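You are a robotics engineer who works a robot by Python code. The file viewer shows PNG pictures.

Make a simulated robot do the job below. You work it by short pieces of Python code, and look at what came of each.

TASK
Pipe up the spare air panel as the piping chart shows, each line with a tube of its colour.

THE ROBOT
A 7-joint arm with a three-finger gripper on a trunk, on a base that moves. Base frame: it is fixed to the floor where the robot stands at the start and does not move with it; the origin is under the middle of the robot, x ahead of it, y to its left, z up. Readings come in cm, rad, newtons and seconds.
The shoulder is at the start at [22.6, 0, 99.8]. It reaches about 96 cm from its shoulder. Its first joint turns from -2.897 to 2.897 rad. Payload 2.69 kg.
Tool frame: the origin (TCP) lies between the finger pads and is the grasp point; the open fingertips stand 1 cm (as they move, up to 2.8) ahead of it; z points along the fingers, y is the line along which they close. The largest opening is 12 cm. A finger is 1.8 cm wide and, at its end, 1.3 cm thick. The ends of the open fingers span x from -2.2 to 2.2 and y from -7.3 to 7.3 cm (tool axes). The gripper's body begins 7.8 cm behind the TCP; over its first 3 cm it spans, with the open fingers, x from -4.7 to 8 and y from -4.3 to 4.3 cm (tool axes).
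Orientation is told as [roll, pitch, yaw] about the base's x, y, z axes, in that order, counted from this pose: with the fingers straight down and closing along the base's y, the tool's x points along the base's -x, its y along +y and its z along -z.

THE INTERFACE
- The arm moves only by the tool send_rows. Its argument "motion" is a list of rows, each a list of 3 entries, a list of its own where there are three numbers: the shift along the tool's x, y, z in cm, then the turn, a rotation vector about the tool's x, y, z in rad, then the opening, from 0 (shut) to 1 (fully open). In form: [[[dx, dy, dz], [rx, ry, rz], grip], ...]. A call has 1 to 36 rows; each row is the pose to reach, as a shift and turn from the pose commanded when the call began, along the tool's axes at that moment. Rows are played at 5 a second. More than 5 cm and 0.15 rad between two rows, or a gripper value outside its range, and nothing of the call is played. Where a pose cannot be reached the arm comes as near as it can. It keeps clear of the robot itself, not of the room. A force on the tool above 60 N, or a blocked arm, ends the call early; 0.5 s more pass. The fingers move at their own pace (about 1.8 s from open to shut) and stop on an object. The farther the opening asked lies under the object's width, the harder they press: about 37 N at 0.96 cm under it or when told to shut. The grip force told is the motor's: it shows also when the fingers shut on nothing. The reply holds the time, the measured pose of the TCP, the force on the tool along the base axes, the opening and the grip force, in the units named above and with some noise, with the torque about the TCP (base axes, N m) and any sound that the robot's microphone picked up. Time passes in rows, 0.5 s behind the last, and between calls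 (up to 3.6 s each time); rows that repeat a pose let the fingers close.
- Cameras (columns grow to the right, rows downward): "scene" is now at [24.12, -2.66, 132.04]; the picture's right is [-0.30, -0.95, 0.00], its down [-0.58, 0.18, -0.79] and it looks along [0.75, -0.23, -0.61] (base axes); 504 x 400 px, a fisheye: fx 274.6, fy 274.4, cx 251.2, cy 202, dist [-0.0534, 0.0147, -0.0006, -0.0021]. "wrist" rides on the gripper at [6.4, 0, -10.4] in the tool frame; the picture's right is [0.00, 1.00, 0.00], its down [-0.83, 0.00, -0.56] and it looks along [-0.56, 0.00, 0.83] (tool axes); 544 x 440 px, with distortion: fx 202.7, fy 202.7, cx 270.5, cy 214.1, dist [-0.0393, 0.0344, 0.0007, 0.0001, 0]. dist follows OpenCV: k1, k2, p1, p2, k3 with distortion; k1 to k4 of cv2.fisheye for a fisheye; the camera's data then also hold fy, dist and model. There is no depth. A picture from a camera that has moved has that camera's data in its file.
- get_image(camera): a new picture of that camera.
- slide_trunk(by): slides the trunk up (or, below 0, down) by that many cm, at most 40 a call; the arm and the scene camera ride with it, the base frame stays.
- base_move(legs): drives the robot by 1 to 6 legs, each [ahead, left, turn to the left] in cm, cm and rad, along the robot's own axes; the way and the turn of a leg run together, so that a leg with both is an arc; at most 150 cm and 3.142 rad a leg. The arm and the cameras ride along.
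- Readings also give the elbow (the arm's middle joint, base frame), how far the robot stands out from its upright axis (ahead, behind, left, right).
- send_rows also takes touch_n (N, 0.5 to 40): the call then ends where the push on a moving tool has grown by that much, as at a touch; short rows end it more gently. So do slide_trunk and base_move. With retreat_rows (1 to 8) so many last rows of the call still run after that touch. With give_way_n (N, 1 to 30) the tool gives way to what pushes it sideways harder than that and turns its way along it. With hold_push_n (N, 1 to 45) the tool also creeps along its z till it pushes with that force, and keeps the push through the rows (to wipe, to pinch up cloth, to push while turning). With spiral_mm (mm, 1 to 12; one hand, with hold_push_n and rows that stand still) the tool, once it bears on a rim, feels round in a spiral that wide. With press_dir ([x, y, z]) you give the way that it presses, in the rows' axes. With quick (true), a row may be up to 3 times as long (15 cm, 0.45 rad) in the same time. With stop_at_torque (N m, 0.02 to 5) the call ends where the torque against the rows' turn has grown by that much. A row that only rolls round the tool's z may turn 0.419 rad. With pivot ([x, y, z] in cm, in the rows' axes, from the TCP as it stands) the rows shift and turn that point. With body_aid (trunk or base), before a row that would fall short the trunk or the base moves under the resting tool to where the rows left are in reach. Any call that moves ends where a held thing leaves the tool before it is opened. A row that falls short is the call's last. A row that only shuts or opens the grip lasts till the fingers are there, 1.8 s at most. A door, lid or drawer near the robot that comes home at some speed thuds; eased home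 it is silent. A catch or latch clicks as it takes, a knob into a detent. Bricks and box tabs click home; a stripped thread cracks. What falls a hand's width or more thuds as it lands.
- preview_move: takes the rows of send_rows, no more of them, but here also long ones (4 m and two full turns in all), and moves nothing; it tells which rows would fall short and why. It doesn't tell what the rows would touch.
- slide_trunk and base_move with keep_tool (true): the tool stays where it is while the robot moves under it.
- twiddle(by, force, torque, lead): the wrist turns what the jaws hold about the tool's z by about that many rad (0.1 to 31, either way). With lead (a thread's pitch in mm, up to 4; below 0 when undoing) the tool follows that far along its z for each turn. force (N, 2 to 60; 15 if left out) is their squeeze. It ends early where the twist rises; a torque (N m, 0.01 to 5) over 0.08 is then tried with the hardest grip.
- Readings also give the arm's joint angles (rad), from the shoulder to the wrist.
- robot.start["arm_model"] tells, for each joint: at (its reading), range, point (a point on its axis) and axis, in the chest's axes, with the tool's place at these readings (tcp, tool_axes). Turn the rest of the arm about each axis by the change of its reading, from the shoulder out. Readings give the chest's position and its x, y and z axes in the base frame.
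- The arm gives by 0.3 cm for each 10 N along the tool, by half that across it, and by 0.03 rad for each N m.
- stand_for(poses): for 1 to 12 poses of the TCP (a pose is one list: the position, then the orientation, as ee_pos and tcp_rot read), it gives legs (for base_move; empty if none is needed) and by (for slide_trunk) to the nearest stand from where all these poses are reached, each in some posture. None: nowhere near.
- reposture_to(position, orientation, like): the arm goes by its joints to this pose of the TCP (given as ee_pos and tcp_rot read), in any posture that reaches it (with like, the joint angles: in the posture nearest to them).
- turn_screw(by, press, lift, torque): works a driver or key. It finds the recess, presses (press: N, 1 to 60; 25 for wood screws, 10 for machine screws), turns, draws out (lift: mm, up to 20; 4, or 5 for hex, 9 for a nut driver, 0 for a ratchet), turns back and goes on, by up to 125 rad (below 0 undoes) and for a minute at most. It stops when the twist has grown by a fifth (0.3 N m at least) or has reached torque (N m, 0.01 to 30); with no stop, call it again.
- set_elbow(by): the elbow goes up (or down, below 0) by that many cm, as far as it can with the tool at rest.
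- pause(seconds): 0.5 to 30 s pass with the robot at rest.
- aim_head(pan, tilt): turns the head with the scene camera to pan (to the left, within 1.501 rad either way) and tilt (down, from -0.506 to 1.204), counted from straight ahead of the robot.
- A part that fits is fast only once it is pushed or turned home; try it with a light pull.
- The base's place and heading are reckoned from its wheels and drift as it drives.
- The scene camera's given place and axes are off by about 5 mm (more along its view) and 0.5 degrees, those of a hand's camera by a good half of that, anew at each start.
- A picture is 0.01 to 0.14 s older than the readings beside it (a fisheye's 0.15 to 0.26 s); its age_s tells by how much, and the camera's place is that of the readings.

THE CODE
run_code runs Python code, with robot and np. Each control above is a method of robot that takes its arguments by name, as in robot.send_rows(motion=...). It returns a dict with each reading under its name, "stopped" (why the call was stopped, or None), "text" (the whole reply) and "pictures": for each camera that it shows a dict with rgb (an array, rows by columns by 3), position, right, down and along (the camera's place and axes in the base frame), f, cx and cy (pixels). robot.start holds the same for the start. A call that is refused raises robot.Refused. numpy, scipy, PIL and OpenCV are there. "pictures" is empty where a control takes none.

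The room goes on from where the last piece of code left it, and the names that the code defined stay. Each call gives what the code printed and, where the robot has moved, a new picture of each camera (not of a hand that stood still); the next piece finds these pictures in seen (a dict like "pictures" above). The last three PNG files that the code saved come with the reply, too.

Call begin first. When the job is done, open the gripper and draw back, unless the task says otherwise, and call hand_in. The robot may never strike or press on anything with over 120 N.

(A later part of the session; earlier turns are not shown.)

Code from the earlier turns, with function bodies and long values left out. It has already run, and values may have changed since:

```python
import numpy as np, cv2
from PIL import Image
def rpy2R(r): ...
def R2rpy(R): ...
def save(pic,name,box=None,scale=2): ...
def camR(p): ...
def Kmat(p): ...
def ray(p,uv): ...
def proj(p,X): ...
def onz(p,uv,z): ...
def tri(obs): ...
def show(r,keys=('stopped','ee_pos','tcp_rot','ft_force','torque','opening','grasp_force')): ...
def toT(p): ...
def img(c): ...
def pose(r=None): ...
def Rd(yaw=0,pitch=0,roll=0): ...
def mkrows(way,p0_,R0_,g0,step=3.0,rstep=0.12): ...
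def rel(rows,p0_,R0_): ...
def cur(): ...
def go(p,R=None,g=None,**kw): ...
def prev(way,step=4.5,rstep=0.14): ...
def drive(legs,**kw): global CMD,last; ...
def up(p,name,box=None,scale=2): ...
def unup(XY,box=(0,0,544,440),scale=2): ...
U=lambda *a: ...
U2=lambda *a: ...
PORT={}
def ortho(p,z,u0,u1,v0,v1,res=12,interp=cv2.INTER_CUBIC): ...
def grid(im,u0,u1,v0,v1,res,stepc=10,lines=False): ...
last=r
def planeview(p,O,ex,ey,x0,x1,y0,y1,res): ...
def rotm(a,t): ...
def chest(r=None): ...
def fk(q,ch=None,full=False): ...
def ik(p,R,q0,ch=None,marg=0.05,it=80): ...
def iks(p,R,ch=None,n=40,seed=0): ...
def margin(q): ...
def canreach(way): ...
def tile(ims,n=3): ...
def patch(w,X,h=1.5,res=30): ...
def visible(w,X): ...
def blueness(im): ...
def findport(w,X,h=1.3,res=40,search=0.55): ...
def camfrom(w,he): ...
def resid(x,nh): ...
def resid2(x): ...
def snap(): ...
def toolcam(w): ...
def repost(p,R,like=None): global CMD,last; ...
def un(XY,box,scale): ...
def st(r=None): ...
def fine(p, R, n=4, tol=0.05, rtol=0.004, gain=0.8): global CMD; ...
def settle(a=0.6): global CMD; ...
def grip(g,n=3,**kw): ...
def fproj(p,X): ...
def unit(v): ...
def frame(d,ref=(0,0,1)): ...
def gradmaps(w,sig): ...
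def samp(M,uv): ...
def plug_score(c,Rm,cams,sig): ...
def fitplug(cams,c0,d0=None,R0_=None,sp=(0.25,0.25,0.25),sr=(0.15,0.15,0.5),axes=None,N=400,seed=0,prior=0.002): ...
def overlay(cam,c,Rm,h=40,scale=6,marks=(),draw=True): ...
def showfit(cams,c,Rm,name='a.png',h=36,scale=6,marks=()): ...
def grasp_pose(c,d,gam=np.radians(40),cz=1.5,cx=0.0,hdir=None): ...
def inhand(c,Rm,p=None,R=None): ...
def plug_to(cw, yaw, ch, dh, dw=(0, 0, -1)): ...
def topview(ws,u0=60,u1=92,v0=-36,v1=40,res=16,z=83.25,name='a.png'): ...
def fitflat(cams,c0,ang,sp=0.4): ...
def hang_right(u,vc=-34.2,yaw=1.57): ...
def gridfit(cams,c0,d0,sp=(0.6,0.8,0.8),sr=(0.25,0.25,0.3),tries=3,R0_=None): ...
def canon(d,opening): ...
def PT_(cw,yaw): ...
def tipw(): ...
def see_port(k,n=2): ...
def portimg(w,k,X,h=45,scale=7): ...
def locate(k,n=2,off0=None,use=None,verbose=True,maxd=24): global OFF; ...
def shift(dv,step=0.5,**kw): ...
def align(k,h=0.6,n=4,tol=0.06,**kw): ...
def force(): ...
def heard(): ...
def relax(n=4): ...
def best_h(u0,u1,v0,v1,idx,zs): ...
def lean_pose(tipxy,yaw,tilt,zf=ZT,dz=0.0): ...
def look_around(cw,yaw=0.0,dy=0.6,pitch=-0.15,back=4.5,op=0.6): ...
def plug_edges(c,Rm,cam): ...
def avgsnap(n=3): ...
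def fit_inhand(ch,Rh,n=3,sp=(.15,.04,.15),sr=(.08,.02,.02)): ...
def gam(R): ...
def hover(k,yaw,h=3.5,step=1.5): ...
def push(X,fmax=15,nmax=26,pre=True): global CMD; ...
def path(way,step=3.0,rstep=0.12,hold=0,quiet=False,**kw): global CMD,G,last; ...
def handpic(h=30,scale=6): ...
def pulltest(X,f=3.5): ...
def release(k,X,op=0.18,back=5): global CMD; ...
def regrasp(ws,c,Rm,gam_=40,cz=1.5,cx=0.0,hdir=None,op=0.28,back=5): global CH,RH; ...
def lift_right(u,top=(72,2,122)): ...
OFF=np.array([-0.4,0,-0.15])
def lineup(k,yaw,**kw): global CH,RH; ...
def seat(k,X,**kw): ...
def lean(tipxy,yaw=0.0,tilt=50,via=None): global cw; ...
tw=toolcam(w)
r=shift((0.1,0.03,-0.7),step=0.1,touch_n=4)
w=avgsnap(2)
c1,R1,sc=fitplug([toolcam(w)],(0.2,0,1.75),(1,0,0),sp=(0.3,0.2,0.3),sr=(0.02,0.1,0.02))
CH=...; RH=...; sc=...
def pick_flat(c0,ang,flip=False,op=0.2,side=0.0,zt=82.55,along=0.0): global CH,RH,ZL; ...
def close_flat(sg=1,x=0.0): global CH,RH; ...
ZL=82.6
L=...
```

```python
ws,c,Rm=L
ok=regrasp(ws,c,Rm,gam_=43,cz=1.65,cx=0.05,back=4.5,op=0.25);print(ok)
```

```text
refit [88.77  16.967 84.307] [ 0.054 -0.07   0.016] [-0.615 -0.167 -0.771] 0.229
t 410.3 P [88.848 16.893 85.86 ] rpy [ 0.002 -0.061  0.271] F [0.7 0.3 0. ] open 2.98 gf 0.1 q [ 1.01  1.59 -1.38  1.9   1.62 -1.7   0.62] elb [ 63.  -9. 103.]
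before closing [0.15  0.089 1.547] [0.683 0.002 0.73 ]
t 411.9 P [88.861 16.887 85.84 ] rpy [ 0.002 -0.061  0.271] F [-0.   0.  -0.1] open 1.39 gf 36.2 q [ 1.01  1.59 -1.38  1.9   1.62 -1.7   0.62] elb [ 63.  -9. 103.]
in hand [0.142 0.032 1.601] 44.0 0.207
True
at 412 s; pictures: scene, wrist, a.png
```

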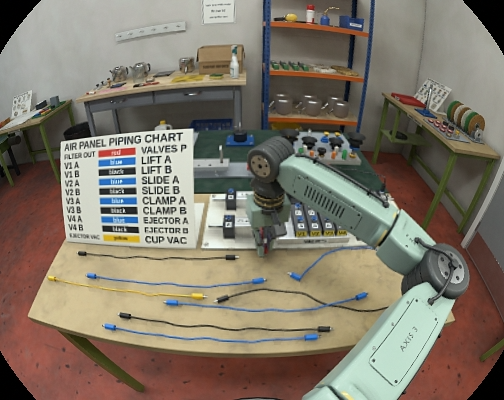

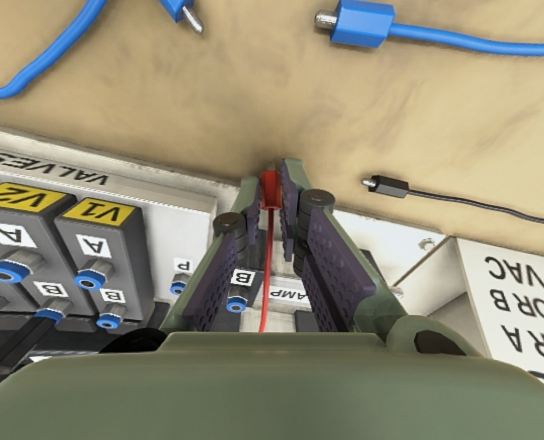

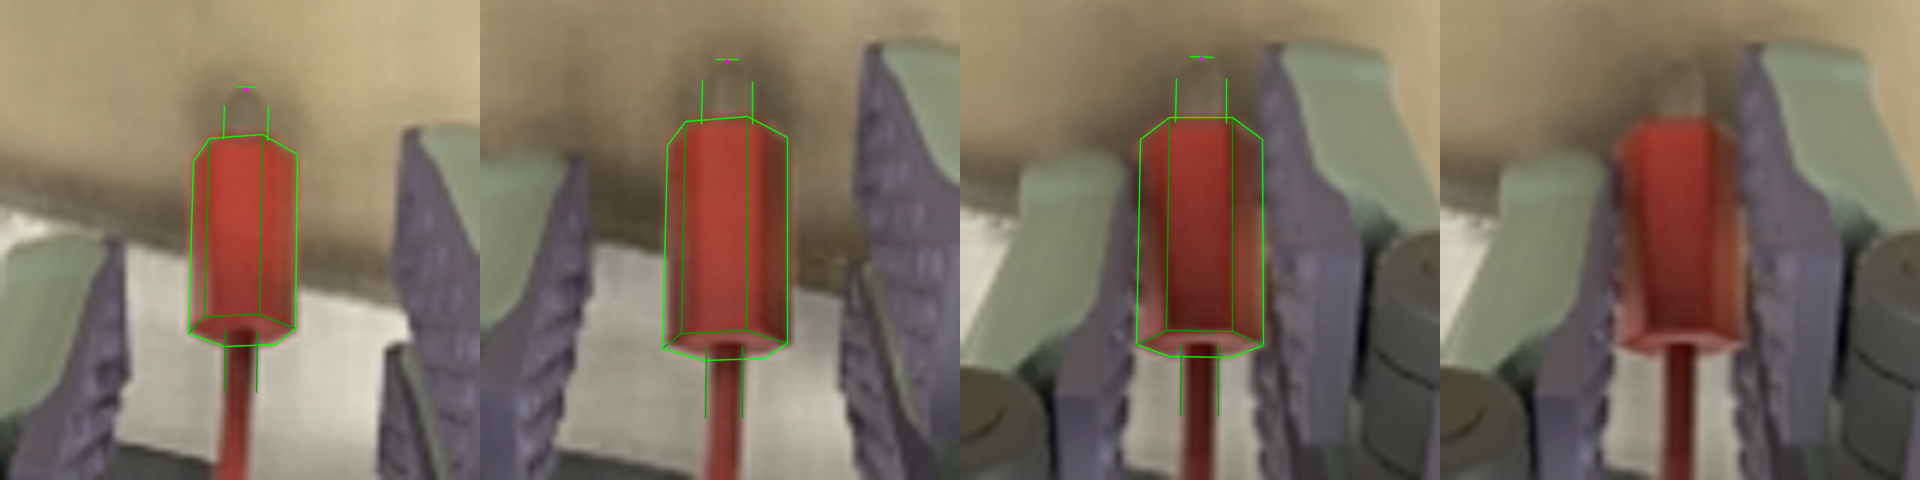

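```python
p,R=cur()
way=[(p+[-0.5,0,6],R),PT_((90,13,99),0.0),PT_((98,11.5,104),0.0)]
print(canreach(way)[1]);path(way,step=1.5,rstep=0.08,hold=3)
s1=img('scene');w1=snap()
hover('P',0.0,h=5)
s=img('scene');save(np.concatenate([s1['rgb'][110:290,200:400],s['rgb'][110:290,200:400]],1),'b.png',None,4)
save(w1,'a.png',None,1)
```

```text
every row is in reach
t 417.0 P [ 97.029  11.491 105.06 ] rpy [-0.001 -0.769  0.005] F [ 0.7 -0.2 -0.3] open 1.39 gf 37.1 q [ 1.18  1.72 -1.1   1.96  1.33 -1.41  0.82] elb [ 56. -12. 108.]
t 418.9 P [96.796 11.861 95.13 ] rpy [-0.001 -0.769  0.005] F [-0.1  0.1 -0.7] open 1.39 gf 36.6 q [ 1.22  1.57 -1.28  2.1   1.12 -1.32  0.89] elb [ 56. -13. 103.]
at 419 s; pictures: scene, wrist, b.png, a.png
```

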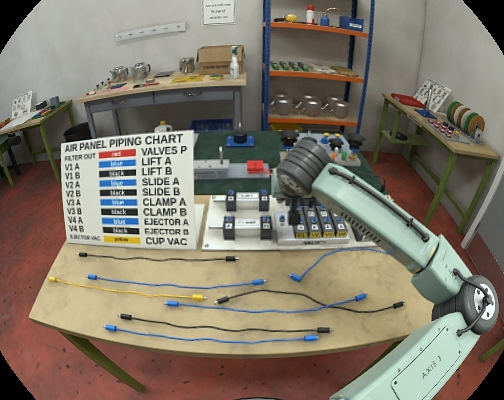

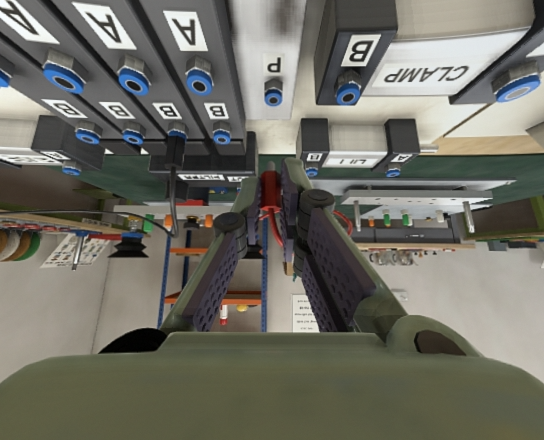

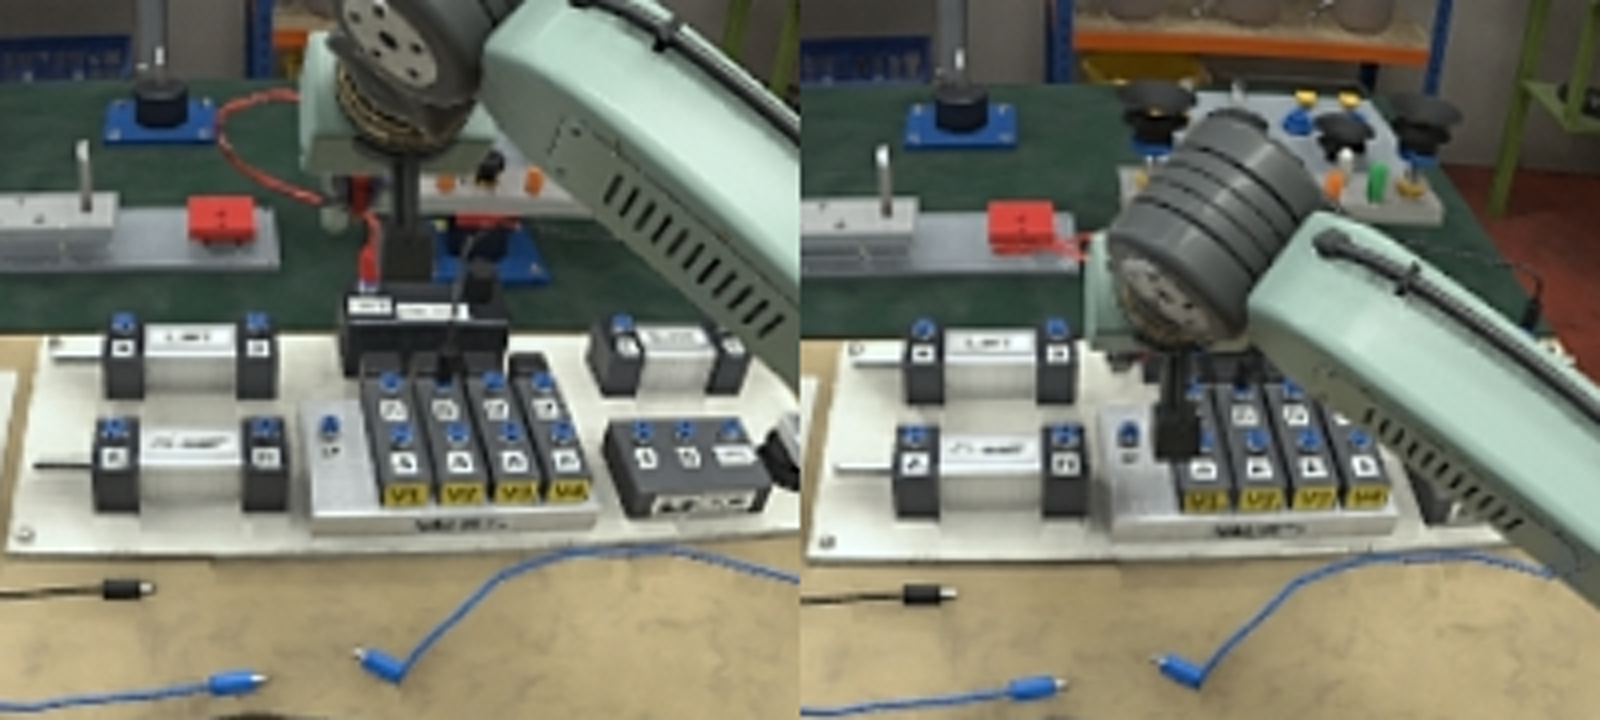

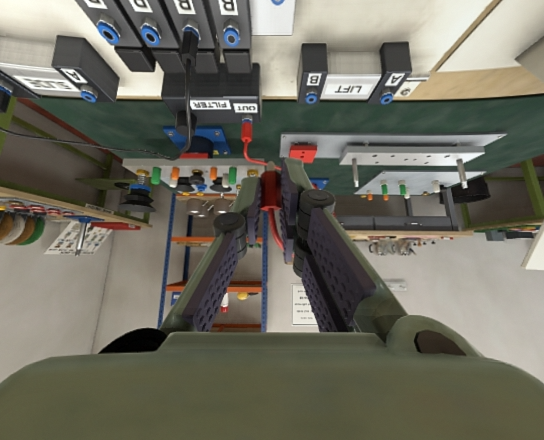

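```python
X=lineup('P',0.0)
Image.open('a.png').save('b.png')
t,d=tipw(); print(t-X)
if np.hypot(*(t-X)[:2])<0.4 and seat('P',X):
    p,R=cur()
    path([(p+[-7,0,6],R),((78,-8,102),Rd(0.2,-0.3))],step=2,hold=2)
    s=img('scene');save(s,'c.png',(200,140,400,300),6)
```

```text
off [-0.424  0.093 -0.2  ] rot [-0.004  0.001  0.002] sd [0.011 0.008 0.011] {'P': [0.0, -0.0], 'V1A': [-0.1, -0.1], 'V1B': [0.1, 0.1], 'V2A': [0.1, -0.0], 'V3A': [-0.1, -0.0], 'V3B': [-0.1, 0.1], 'V4B': [0.2, 0.0], 'CLA': [-0.0, 0.1], 'CLB': [-0.0, -0.0]}
in hand [0.093 0.035 1.603] 42.6 0.22 was [0.142 0.032 1.601] 44.0
off [-0.4    0.046 -0.159] rot [-0.005 -0.001  0.001] sd [0.021 0.01  0.015] {'P': [0.0, 0.1], 'V1A': [0.0, -0.0], 'V1B': [0.3, -0.3], 'V2A': [-0.2, -0.1], 'V3A': [0.0, 0.1], 'CLB': [-0.1, 0.1]}
  tip error [ 0.05  -0.103  0.037]
off [-0.408  0.068 -0.126] rot [-0.004 -0.002  0.003] sd [0.02  0.009 0.015] {'P': [-0.0, 0.1], 'V1A': [0.0, -0.1], 'V1B': [0.5, -0.5], 'V2A': [-0.0, -0.1], 'V3A': [-0.1, 0.1], 'CLB': [-0.0, 0.1]}
  tip error [-0.058  0.004 -0.031] axis [ 0.013 -0.005 -1.   ]
[ 0.238 -0.004  0.831]
0 [ 0.405 -0.052 -0.109] [-0.1  0.3 -0.1] 1.39 []
1 [ 0.368 -0.067 -0.189] [0.2 0.2 0.7] 1.39 []
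2 [ 0.373 -0.069 -0.225] [ 0.3 -0.   3.6] 1.39 []
3 [ 0.29  -0.051 -0.23 ] [-0.4  0.1  5.8] 1.39 []
4 [ 0.212  0.005 -0.478] [-3.4  0.1  5.7] 1.39 []
5 [ 0.258  0.004 -0.455] [-2.5 -0.   7.4] 1.39 []
6 [ 0.156 -0.079 -0.549] [ 0.3 -0.4  9.3] 1.39 []
7 [ 0.111  0.007 -0.686] [ 0.9 -0.  11. ] 1.39 []
8 [ 0.115 -0.092 -0.82 ] [-1.9 -0.4  8.9] 1.39 []
9 [ 0.179 -0.039 -1.067] [0.3 0.1 9. ] 1.39 ['heard: snap']
10 [ 0.178 -0.045 -1.092] [ 0.5  0.1 12.4] 1.39 []
11 [ 0.175 -0.042 -1.098] [ 1.3  0.2 14.7] 1.39 []
12 [ 0.179 -0.042 -1.097] [-1.3  0.1 18.4] 1.39 []
snapped True
pull [-2.1  0.  -8.6] moved [-0.01  -0.009  0.029] []
holds True
relaxed [0.6 0.1 0.6]
t 446.2 P [93.469 12.111 92.73 ] rpy [ 0.001 -0.771  0.005] F [0.7 1.  0.3] open 2.18 gf 0.0 q [ 1.3   1.49 -1.34  2.24  1.03 -1.33  0.94] elb [ 54. -14. 101.]
t 450.0 P [ 78.024  -8.01  102.12 ] rpy [ 0.005 -0.3    0.193] F [-0.  -0.4  0.1] open 2.18 gf 0.0 q [ 1.68  1.65 -1.05  1.92  1.81 -1.72  0.12] elb [ 40. -16. 108.]
at 450 s; pictures: scene, wrist, b.png, a.png, c.png
```

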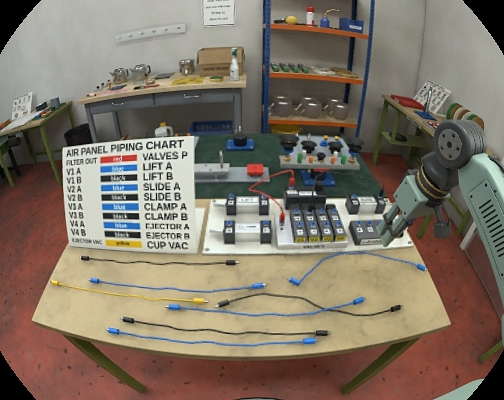

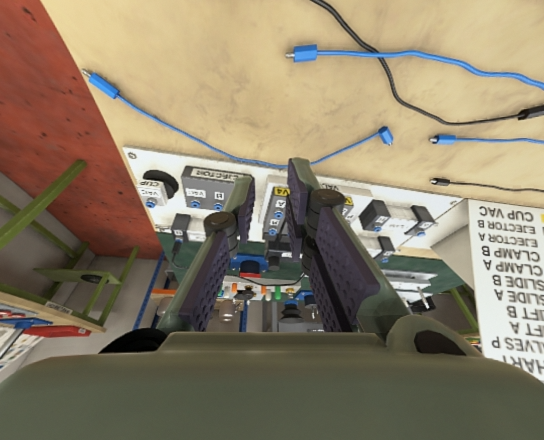

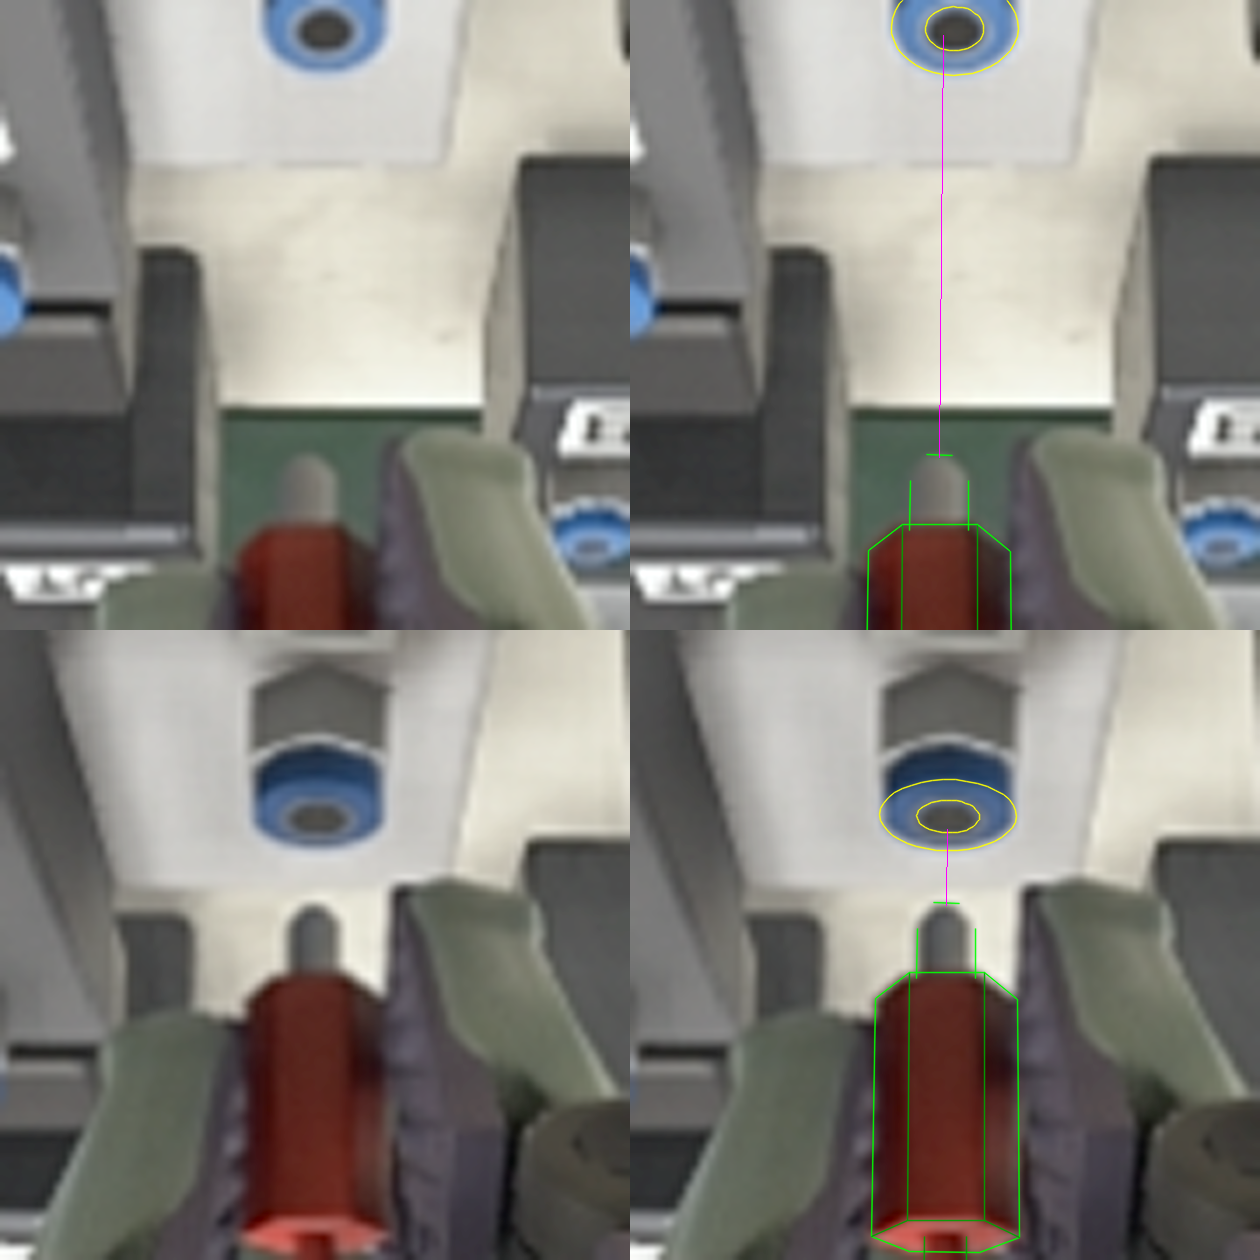

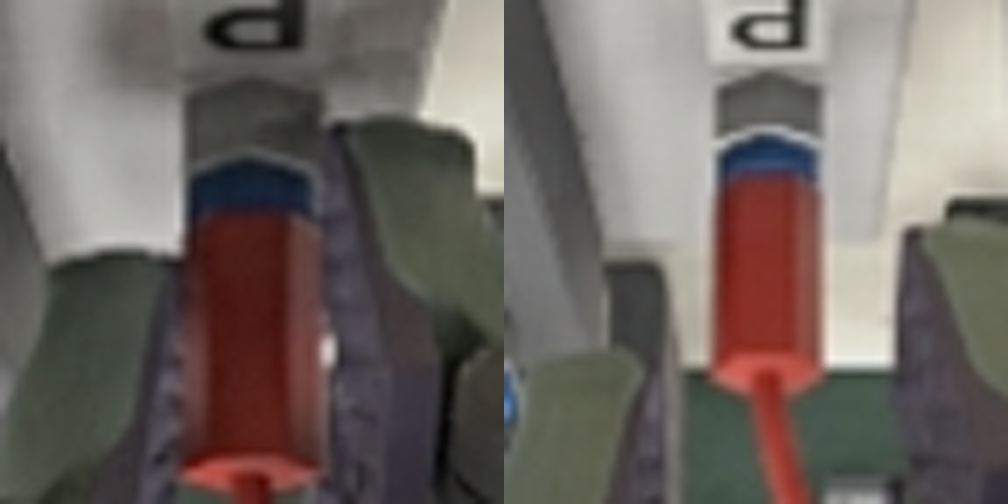

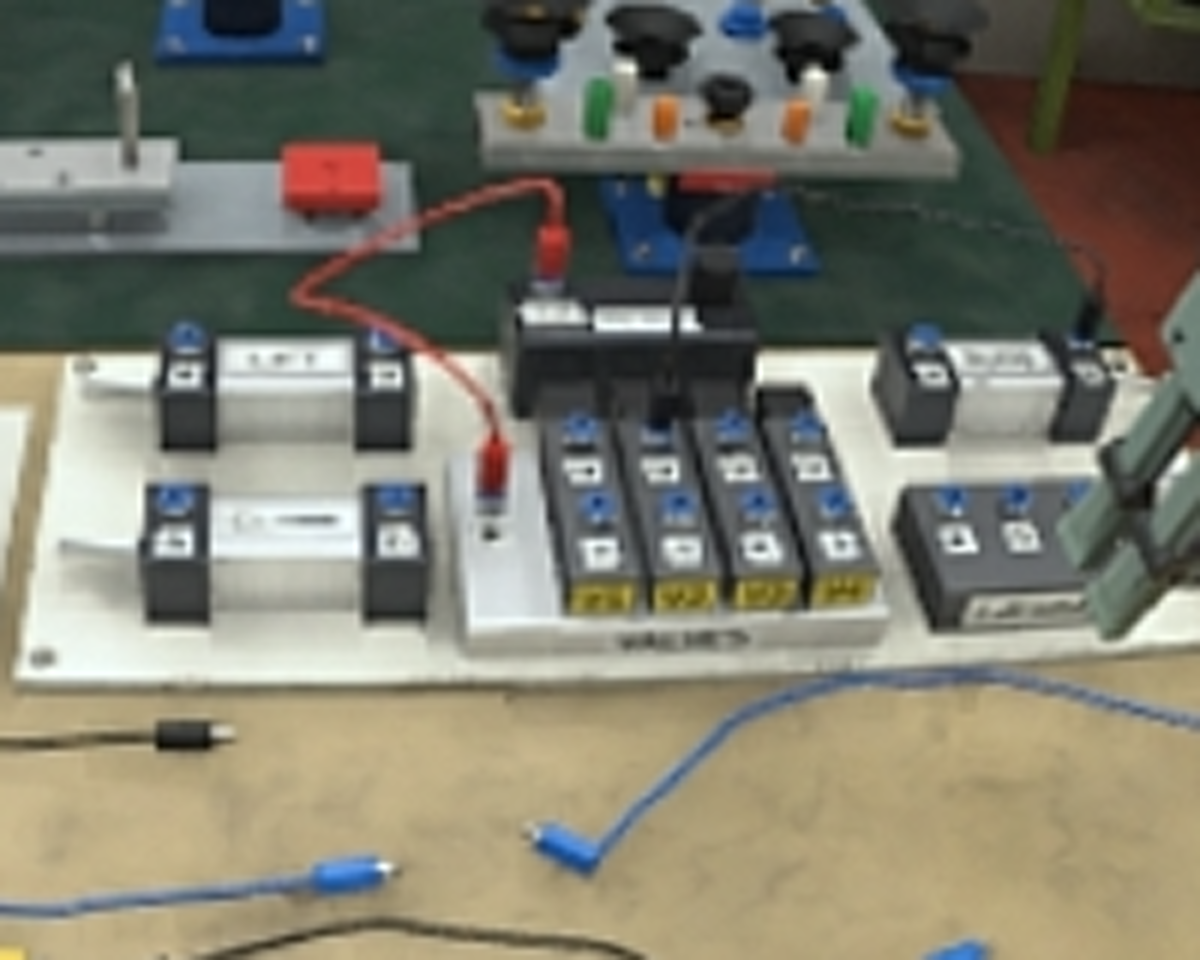

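```python
S=img('scene')
go((92,16,104),Rd(0.0,0.0),0.8,hold=3); wa=snap()
go((100,19,106),Rd(1.0,0.0),hold=3); wb=snap()
save(wa,'a.png',(130,60,430,330),3);save(wb,'b.png',(130,20,430,290),3)
```

```text
t 452.7 P [ 92.151  16.053 103.9  ] rpy [ 0.001  0.005 -0.001] F [0.4 0.1 0.2] open 9.59 gf 0.0 q [ 0.89  1.95 -1.32  1.51  1.95 -1.82  0.72] elb [ 64.  -4. 117.]
t 455.2 P [100.019  19.026 105.98 ] rpy [ 0.007 -0.005  0.994] F [-0.2  0.   0. ] open 9.59 gf 0.0 q [ 0.6   1.93 -1.35  1.09  1.81 -1.92 -0.42] elb [ 70.   3. 117.]
at 455 s; pictures: scene, wrist, a.png, b.png
```

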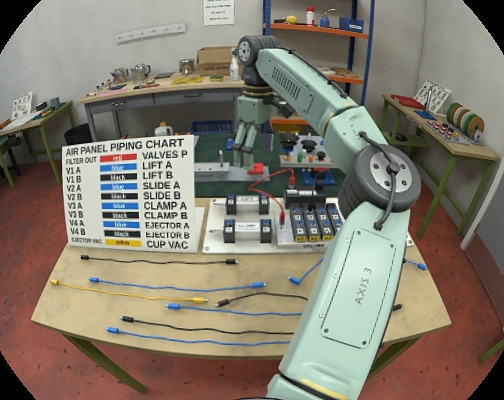

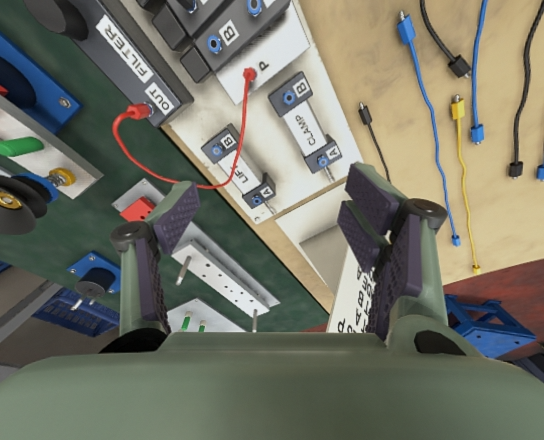

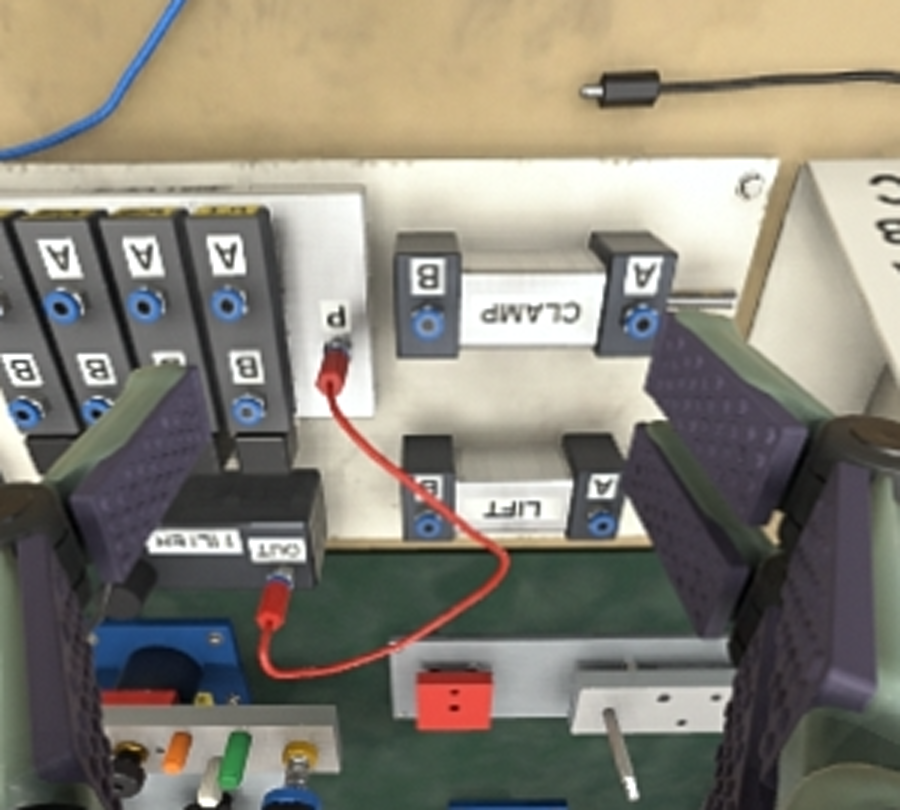

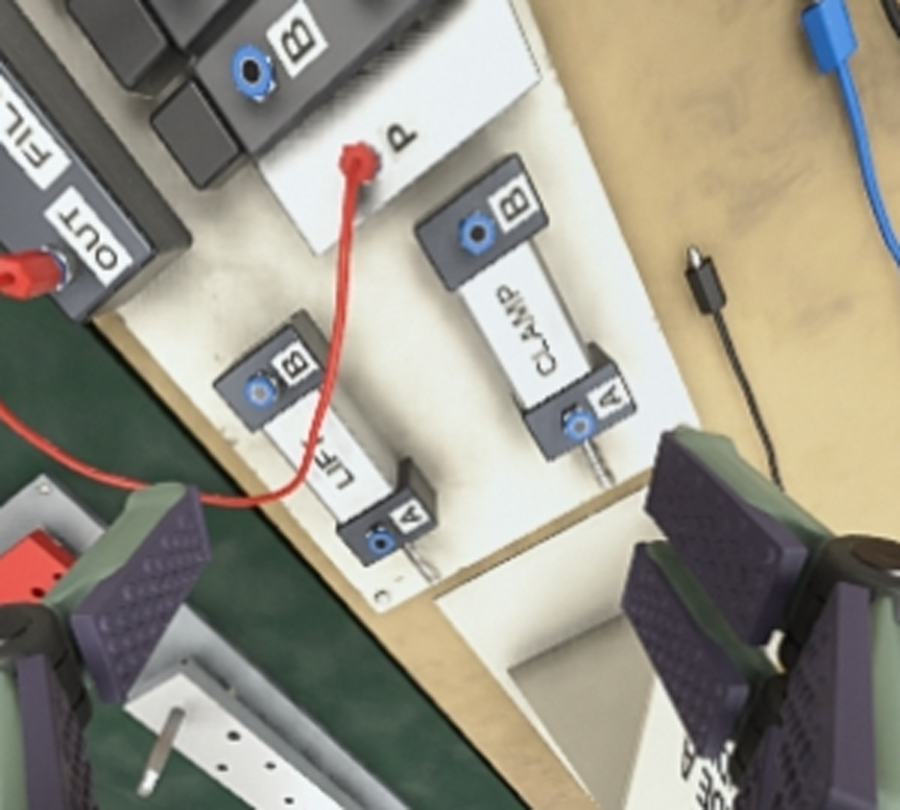

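```python
from scipy.interpolate import splprep,splev
def curve3d(w1,pts1,w2,pts2,n=12):
    def dens(p,m):
        p=np.array(p,float); tck,_=splprep(p.T,s=0,k=min(3,len(p)-1)); return np.array(splev(np.linspace(0,1,m),tck)).T
    a=dens(pts1,n);b=dens(pts2,300); da=ray(w1,a);db=ray(w2,b); o=w2['position']-w1['position']; out=[]
    for i,d in enumerate(da):
        nn=unit(np.cross(db,d)); dist=np.abs(nn@o)+1.0*np.abs(np.linspace(0,1,300)-i/(n-1))
        j=dist.argmin(); out.append(tri([(w1,a[i]),(w2,b[j])])[0])
    return np.array(out)
A_=[un(p,(130,60),3) for p in [(330,388),(345,425),(400,475),(460,522),(503,560),(470,600),(400,645),(330,672),(285,675),(265,655),(270,620)]]
B_=[un(p,(130,20),3) for p in [(357,162),(345,250),(335,350),(315,440),(290,490),(240,502),(130,485),(50,452),(0,405)]]+[(114,133),(115,122),(122,115),(133,112)]
print(curve3d(wa,A_,wb,B_,16))
```

```text
[[ 98.264  12.061  89.743]
 [ 98.847  12.848  91.886]
 [ 99.825  13.963  92.517]
 [100.943  15.238  92.667]
 [102.029  16.443  92.877]
 [103.692  17.936  92.447]
 [106.39   19.976  91.051]
 [112.202  21.135  87.026]
 [114.516  19.312  87.256]
 [115.811  17.276  88.036]
 [116.817  15.323  88.653]
 [116.784  13.271  89.861]
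 [115.059  11.408  92.153]
 [113.728   9.561  93.645]
 [111.717   8.272  93.913]
 [110.885   8.227  92.137]]
at 455 s; pictures: none, as the robot has not moved
```

```python
path([((88,14,106),Rd(0.8)),((68,5,92),Rd(1.57))],hold=2,quiet=True); grip(0.3,quiet=True)
w=snap(); Image.fromarray(grid(ortho(w,83.15,60,80,-6,16,30),60,80,-6,16,30,2)).save('b.png')
```

```text
at 460 s; pictures: scene, wrist, b.png
```

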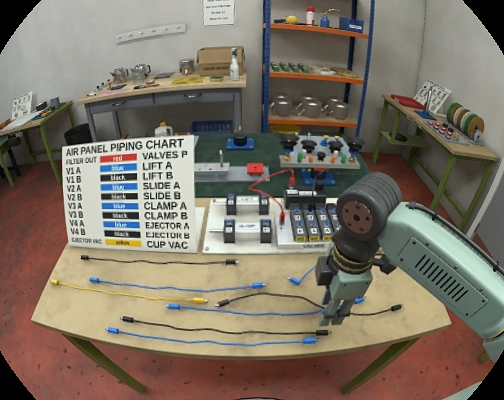

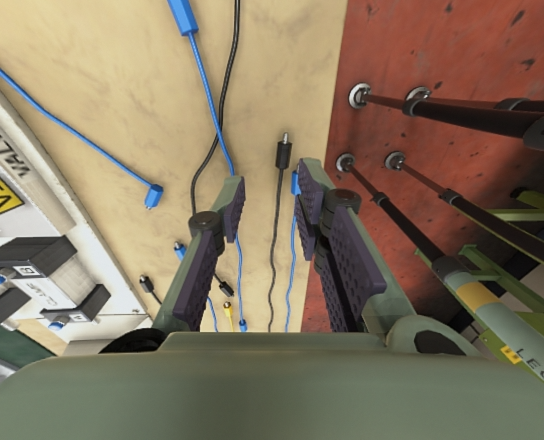

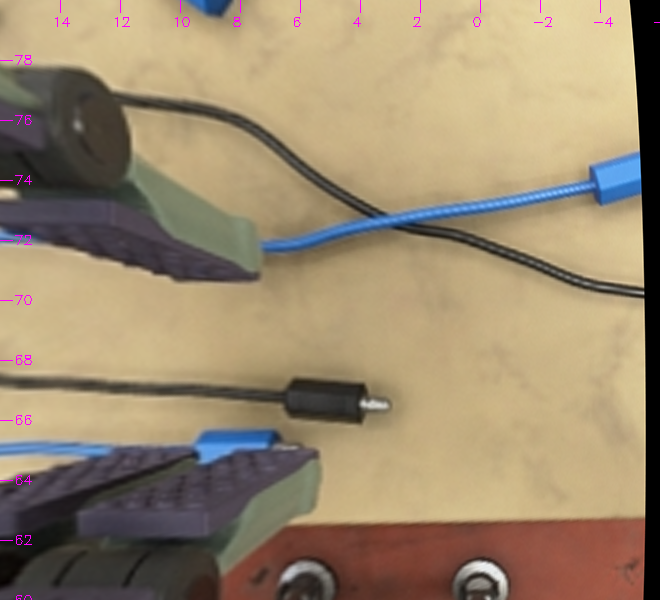

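```python
way=[((68,5,92),Rd(0)),((66.7,5,90),Rd(-1.57))]
print(canreach(way)[1]); path(way,quiet=True)
res=pick_flat((66.65,5.15),-1.62,flip=True,op=0.17,along=0.45,zt=82.5)
```

```text
every row is in reach
plug [66.66   5.091 83.097] [-0.094 -0.996 -0.001] 0.239
plug [66.621  5.2   83.09 ] [-0.088 -0.996 -0.003] 0.21
t 471.0 P [66.606  4.812 84.81 ] rpy [-0.002  0.001 -1.666] F [-0.2  0.6 -0.5] open 2.05 gf 0.1 q [ 1.78  1.82 -1.48  2.47  1.8  -1.44  2.35] elb [ 37. -16. 112.]
   > stopped in row 12: the force on the tool changed by as much as was asked; the commanded pose now lies on the row's line, as far along as the tool got
down at [66.606  4.812 84.81 ] expected [66.582  4.752 84.72 ] touched True
t 472.8 P [66.606  4.812 84.81 ] rpy [-0.003  0.002 -1.656] F [-0.1 -0.1 -0.1] open 1.39 gf 37.1 q [ 1.78  1.81 -1.48  2.47  1.8  -1.44  2.35] elb [ 37. -15. 112.]
in hand [0.406 0.011 1.654] [-1.    -0.003  0.013] 0.198
at 473 s; pictures: scene, wrist, a.png
```

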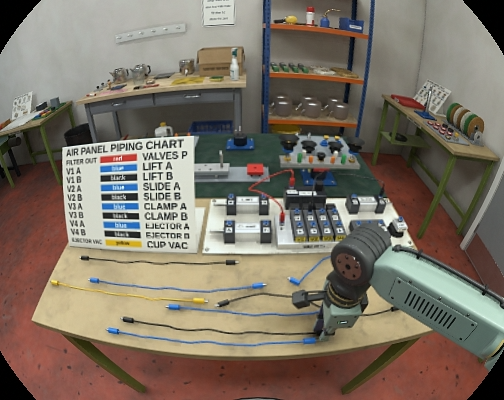

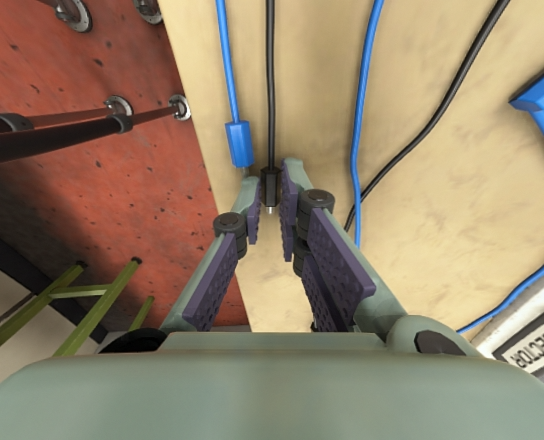

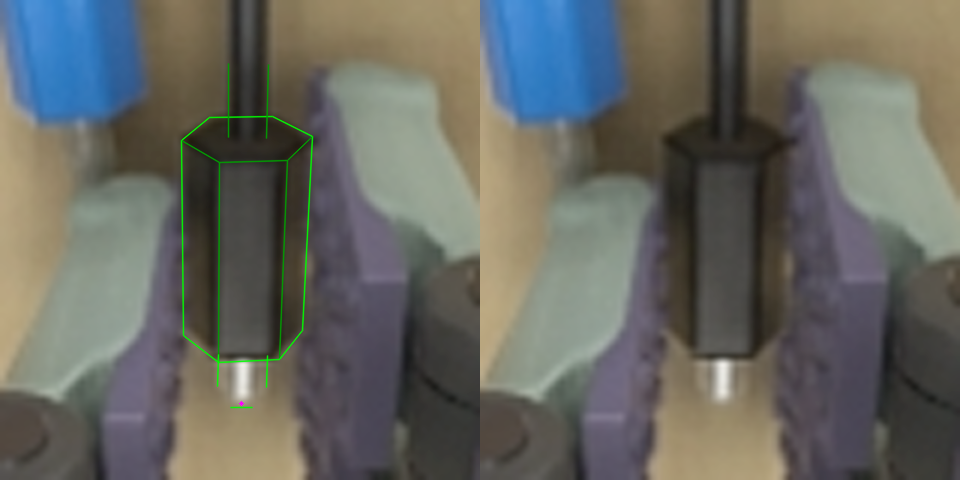

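```python
def hang_right(u,vc=-34.2,flip=False):
    yaw=1.57; R=Rd(-1.57 if flip else 1.57); off=-(R@CH)*[1,1,0]
    path([(np.array((u,vc+2,87.5))+off,R),(np.array((u,vc,86))+off,R)],step=1.2,quiet=True);settle()
    go(np.array((u,vc,84.7))+off,R,step=0.4,hold=1,quiet=True)
    grip(0.3,quiet=True); robot.pause(seconds=0.5)
    if flip:
        path([((u,vc,89),R),((u,vc,89),Rd(0)),((u,vc-0.5,88),Rd(yaw-0.6),0.7)],quiet=True); ws=[]
    else:
        ws=[snap()]; go((u,vc,86),R,0.7,step=1.5,hold=2,quiet=True)
    go((u-1.5,vc-0.5,86),Rd(yaw-0.6),0.7,step=2,hold=2,quiet=True); ws.append(snap())
    go((u+1.5,vc-0.5,86),Rd(yaw+0.5),step=2,hold=2); ws.append(snap())
    c,Rm,sc=gridfit(ws,(u,-33.1,79.7),(0,-0.62,-0.78));print('hanging',c,Rm[:,2],Rm[:,0],round(sc,3))
    showfit(ws,c,Rm,'c.png',h=45,scale=4)
    return ws,c,Rm
R=Rd(-1.57)
way=[((67.2,4,87.5),R),((68.6,-3,87.5),R),((68.2,-25,87.5),R)]
print(canreach(way)[1]); path(way,step=2)
ws,c,Rm=hang_right(68,flip=True)
```

```text
every row is in reach
t 476.9 P [ 68.363 -25.027  87.57 ] rpy [-0.001 -0.001 -1.561] F [-0.   0.1  0. ] open 1.39 gf 36.8 q [ 1.87  1.73 -1.52  1.69  1.74 -1.6   1.39] elb [ 33. -16. 109.]
t 491.5 P [ 69.62  -34.642  85.98 ] rpy [-0.003  0.004  2.071] F [ 0.2 -0.1  0.1] open 8.37 gf 0.1 q [ 1.73  1.64 -1.49  1.3   1.61 -1.66 -2.5 ] elb [ 38. -17. 106.]
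hanging [ 68.154 -33.399  79.887] [ 0.    -0.618 -0.786] [ 0.999 -0.027  0.022] 0.219
at 492 s; pictures: scene, wrist, c.png
```

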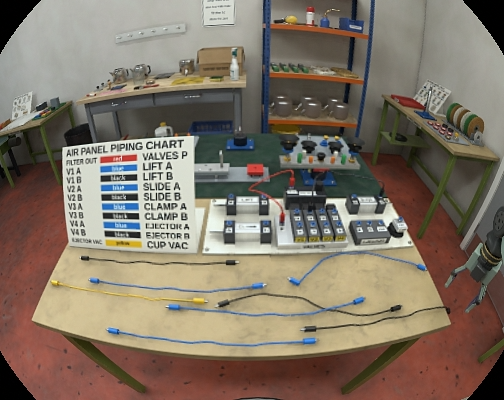

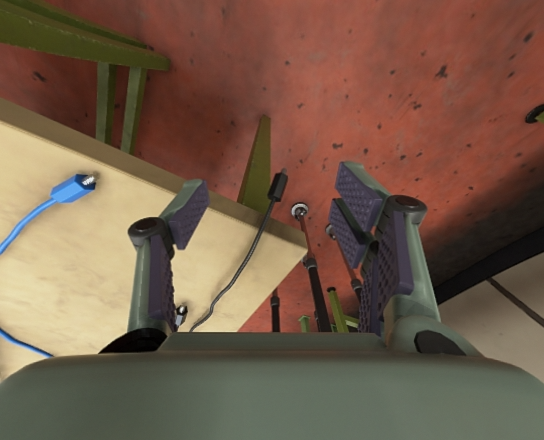

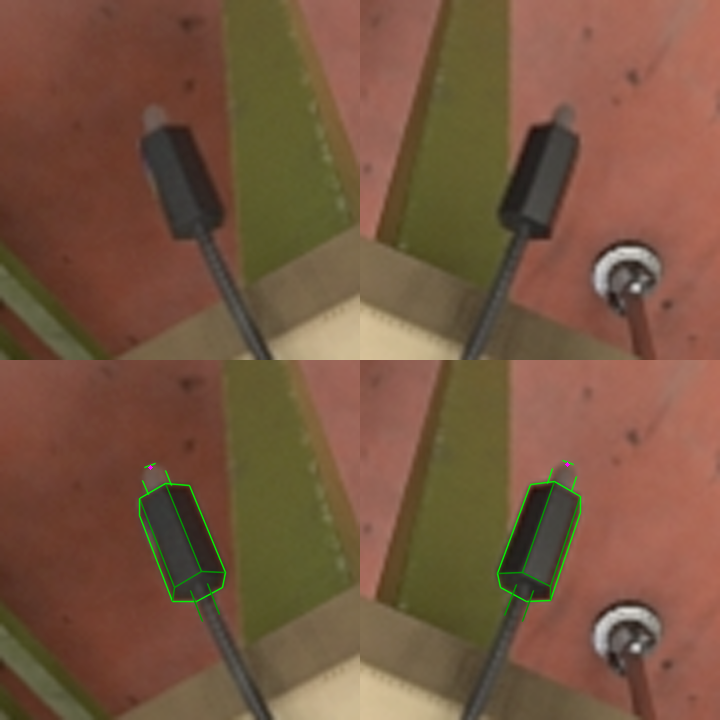

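```python
ok=regrasp(ws,c,Rm,cx=0.05,cz=1.55);print(ok)
if ok:
    lift_right(68,(70,2,123))
    way=[PT_((81,16.5,123),0.0)]
    path(way,step=1.2,hold=10)
    s1=img('scene')
    way=[PT_((82,16.5,116),0.0),PT_((91,16.5,110),-0.05),PT_((103,16.5,102),-0.1),PT_(PORT['LFB']+OFF+[0,0,8],-0.1)]
    print(canreach(way)[1]); path(way,step=1.5,hold=3);settle()
    s=img('scene');save(np.concatenate([s1['rgb'][100:330,170:410],s['rgb'][100:330,170:410]],1),'b.png',None,3)
```

```text
refit [ 68.176 -33.474  79.798] [ 0.022 -0.074 -0.089] [ 0.    -0.615 -0.789] 0.214
t 495.4 P [ 68.169 -33.399  81.29 ] rpy [ 0.003 -0.031  1.573] F [ 0.7  0.4 -1. ] open 3.38 gf 0.1 q [ 1.78  1.56 -1.53  1.36  1.58 -1.62 -1.98] elb [ 37. -16. 104.]
before closing [ 0.121 -0.011  1.489] [ 0.639 -0.001  0.769]
t 496.9 P [ 68.169 -33.399  81.29 ] rpy [ 0.003 -0.031  1.573] F [ 0.  -0.  -0.1] open 1.42 gf 36.6 q [ 1.78  1.56 -1.53  1.36  1.58 -1.62 -1.98] elb [ 37. -16. 104.]
in hand [0.013 0.043 1.683] 41.3 0.214
True
every row is in reach
t 506.4 P [ 69.033   1.87  124.03 ] rpy [-0.013 -0.717  0.203] F [ 0.1  0.  -0.2] open 1.42 gf 37.2 q [ 1.99  1.9  -0.57  1.98  2.26 -1.52  0.22] elb [ 28. -12. 118.]
t 512.6 P [ 80.103  16.67  124.11 ] rpy [-0.014 -0.719  0.01 ] F [ 0.2  0.2 -0.3] open 1.42 gf 36.8 q [ 1.32  2.03 -0.64  1.99  1.83 -1.7   0.93] elb [ 50. -10. 122.]
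every row is in reach
t 519.1 P [105.656  16.617  98.05 ] rpy [-0.016 -0.719 -0.092] F [ 0.5  0.1 -0.2] open 1.42 gf 37.1 q [ 0.92  1.77 -1.43  1.77  1.18 -1.28  1.02] elb [ 64.  -7. 111.]
at 519 s; pictures: scene, wrist, a.png, b.png
```

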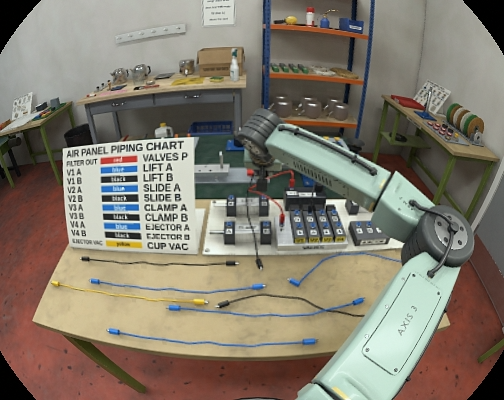

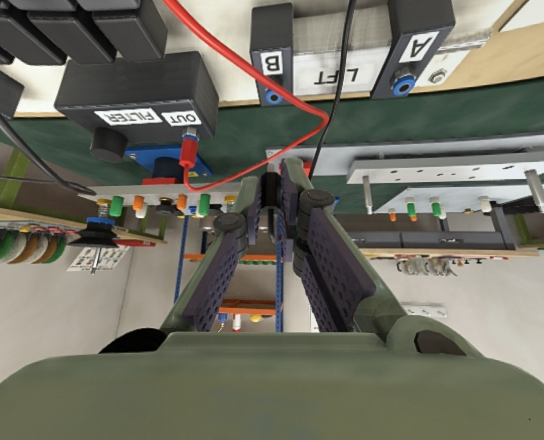

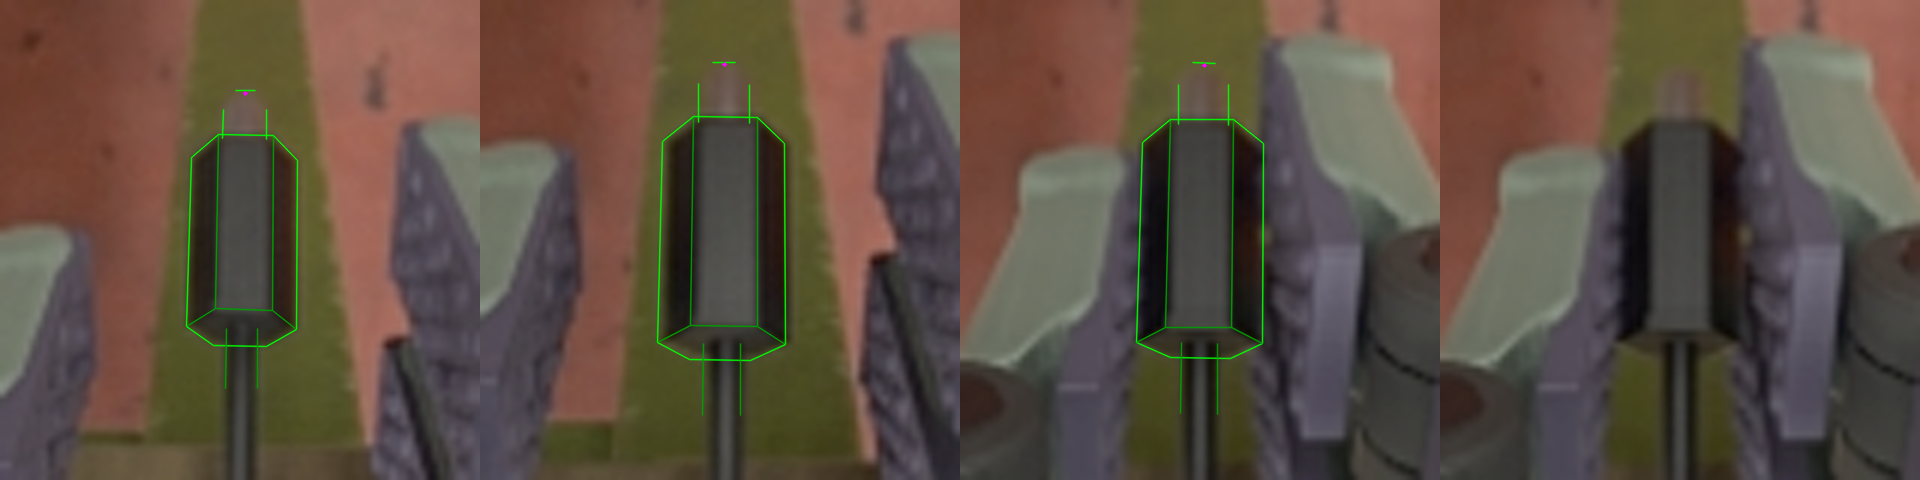

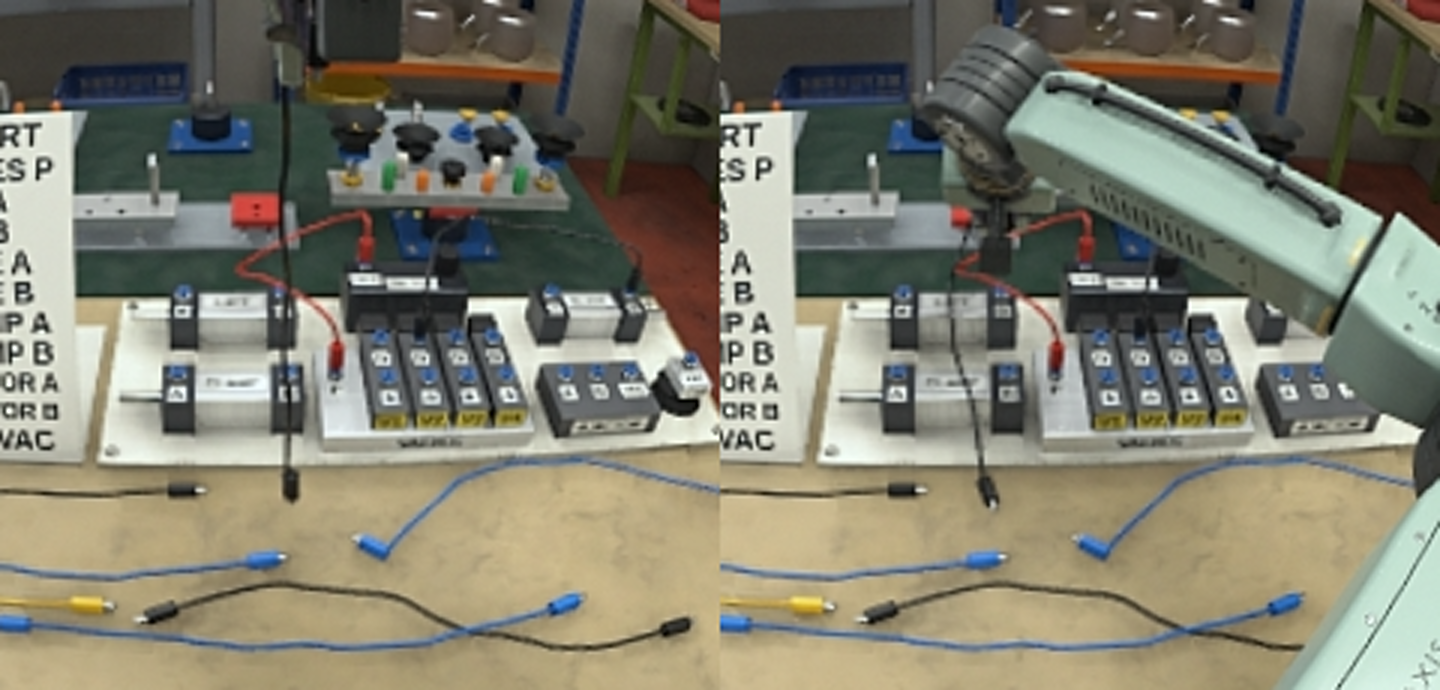

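```python
RH=canon(RH[:,2]*[1,0.3,1],1.4)
hover('LFB',-0.1,h=3.0,step=0.8)
X=lineup('LFB',-0.1)
```

```text
t 520.4 P [105.664  16.76   95.1  ] rpy [-0.004 -0.718 -0.097] F [-0.  0.  0.] open 1.42 gf 37.2 q [ 0.93  1.74 -1.47  1.79  1.14 -1.25  1.06] elb [ 64.  -7. 110.]
off [-0.217  0.065 -0.193] rot [-0.002  0.001  0.002] sd [0.012 0.031 0.031] {'V1B': [-0.0, -0.0], 'LFA': [0.0, 0.0]}
in hand [-0.042  0.042  1.727] 39.6 0.221 was [0.013 0.043 1.683] 41.3
off [-0.33   0.142 -0.322] rot [-0.002  0.001  0.002] sd [0.011 0.013 0.016] {'V1B': [0.0, -0.0], 'LFA': [0.0, 0.0], 'LFB': [-0.0, 0.0]}
  tip error [ 0.034  0.058 -0.03 ]
off [-0.341  0.033 -0.133] rot [-0.002  0.001  0.002] sd [0.011 0.034 0.029] {'V1B': [0.0, -0.0], 'LFA': [-0.0, 0.0]}
  tip error [ 0.048 -0.029  0.02 ] axis [ 0.011 -0.003 -1.   ]
at 523 s; pictures: scene, wrist, a.png
```

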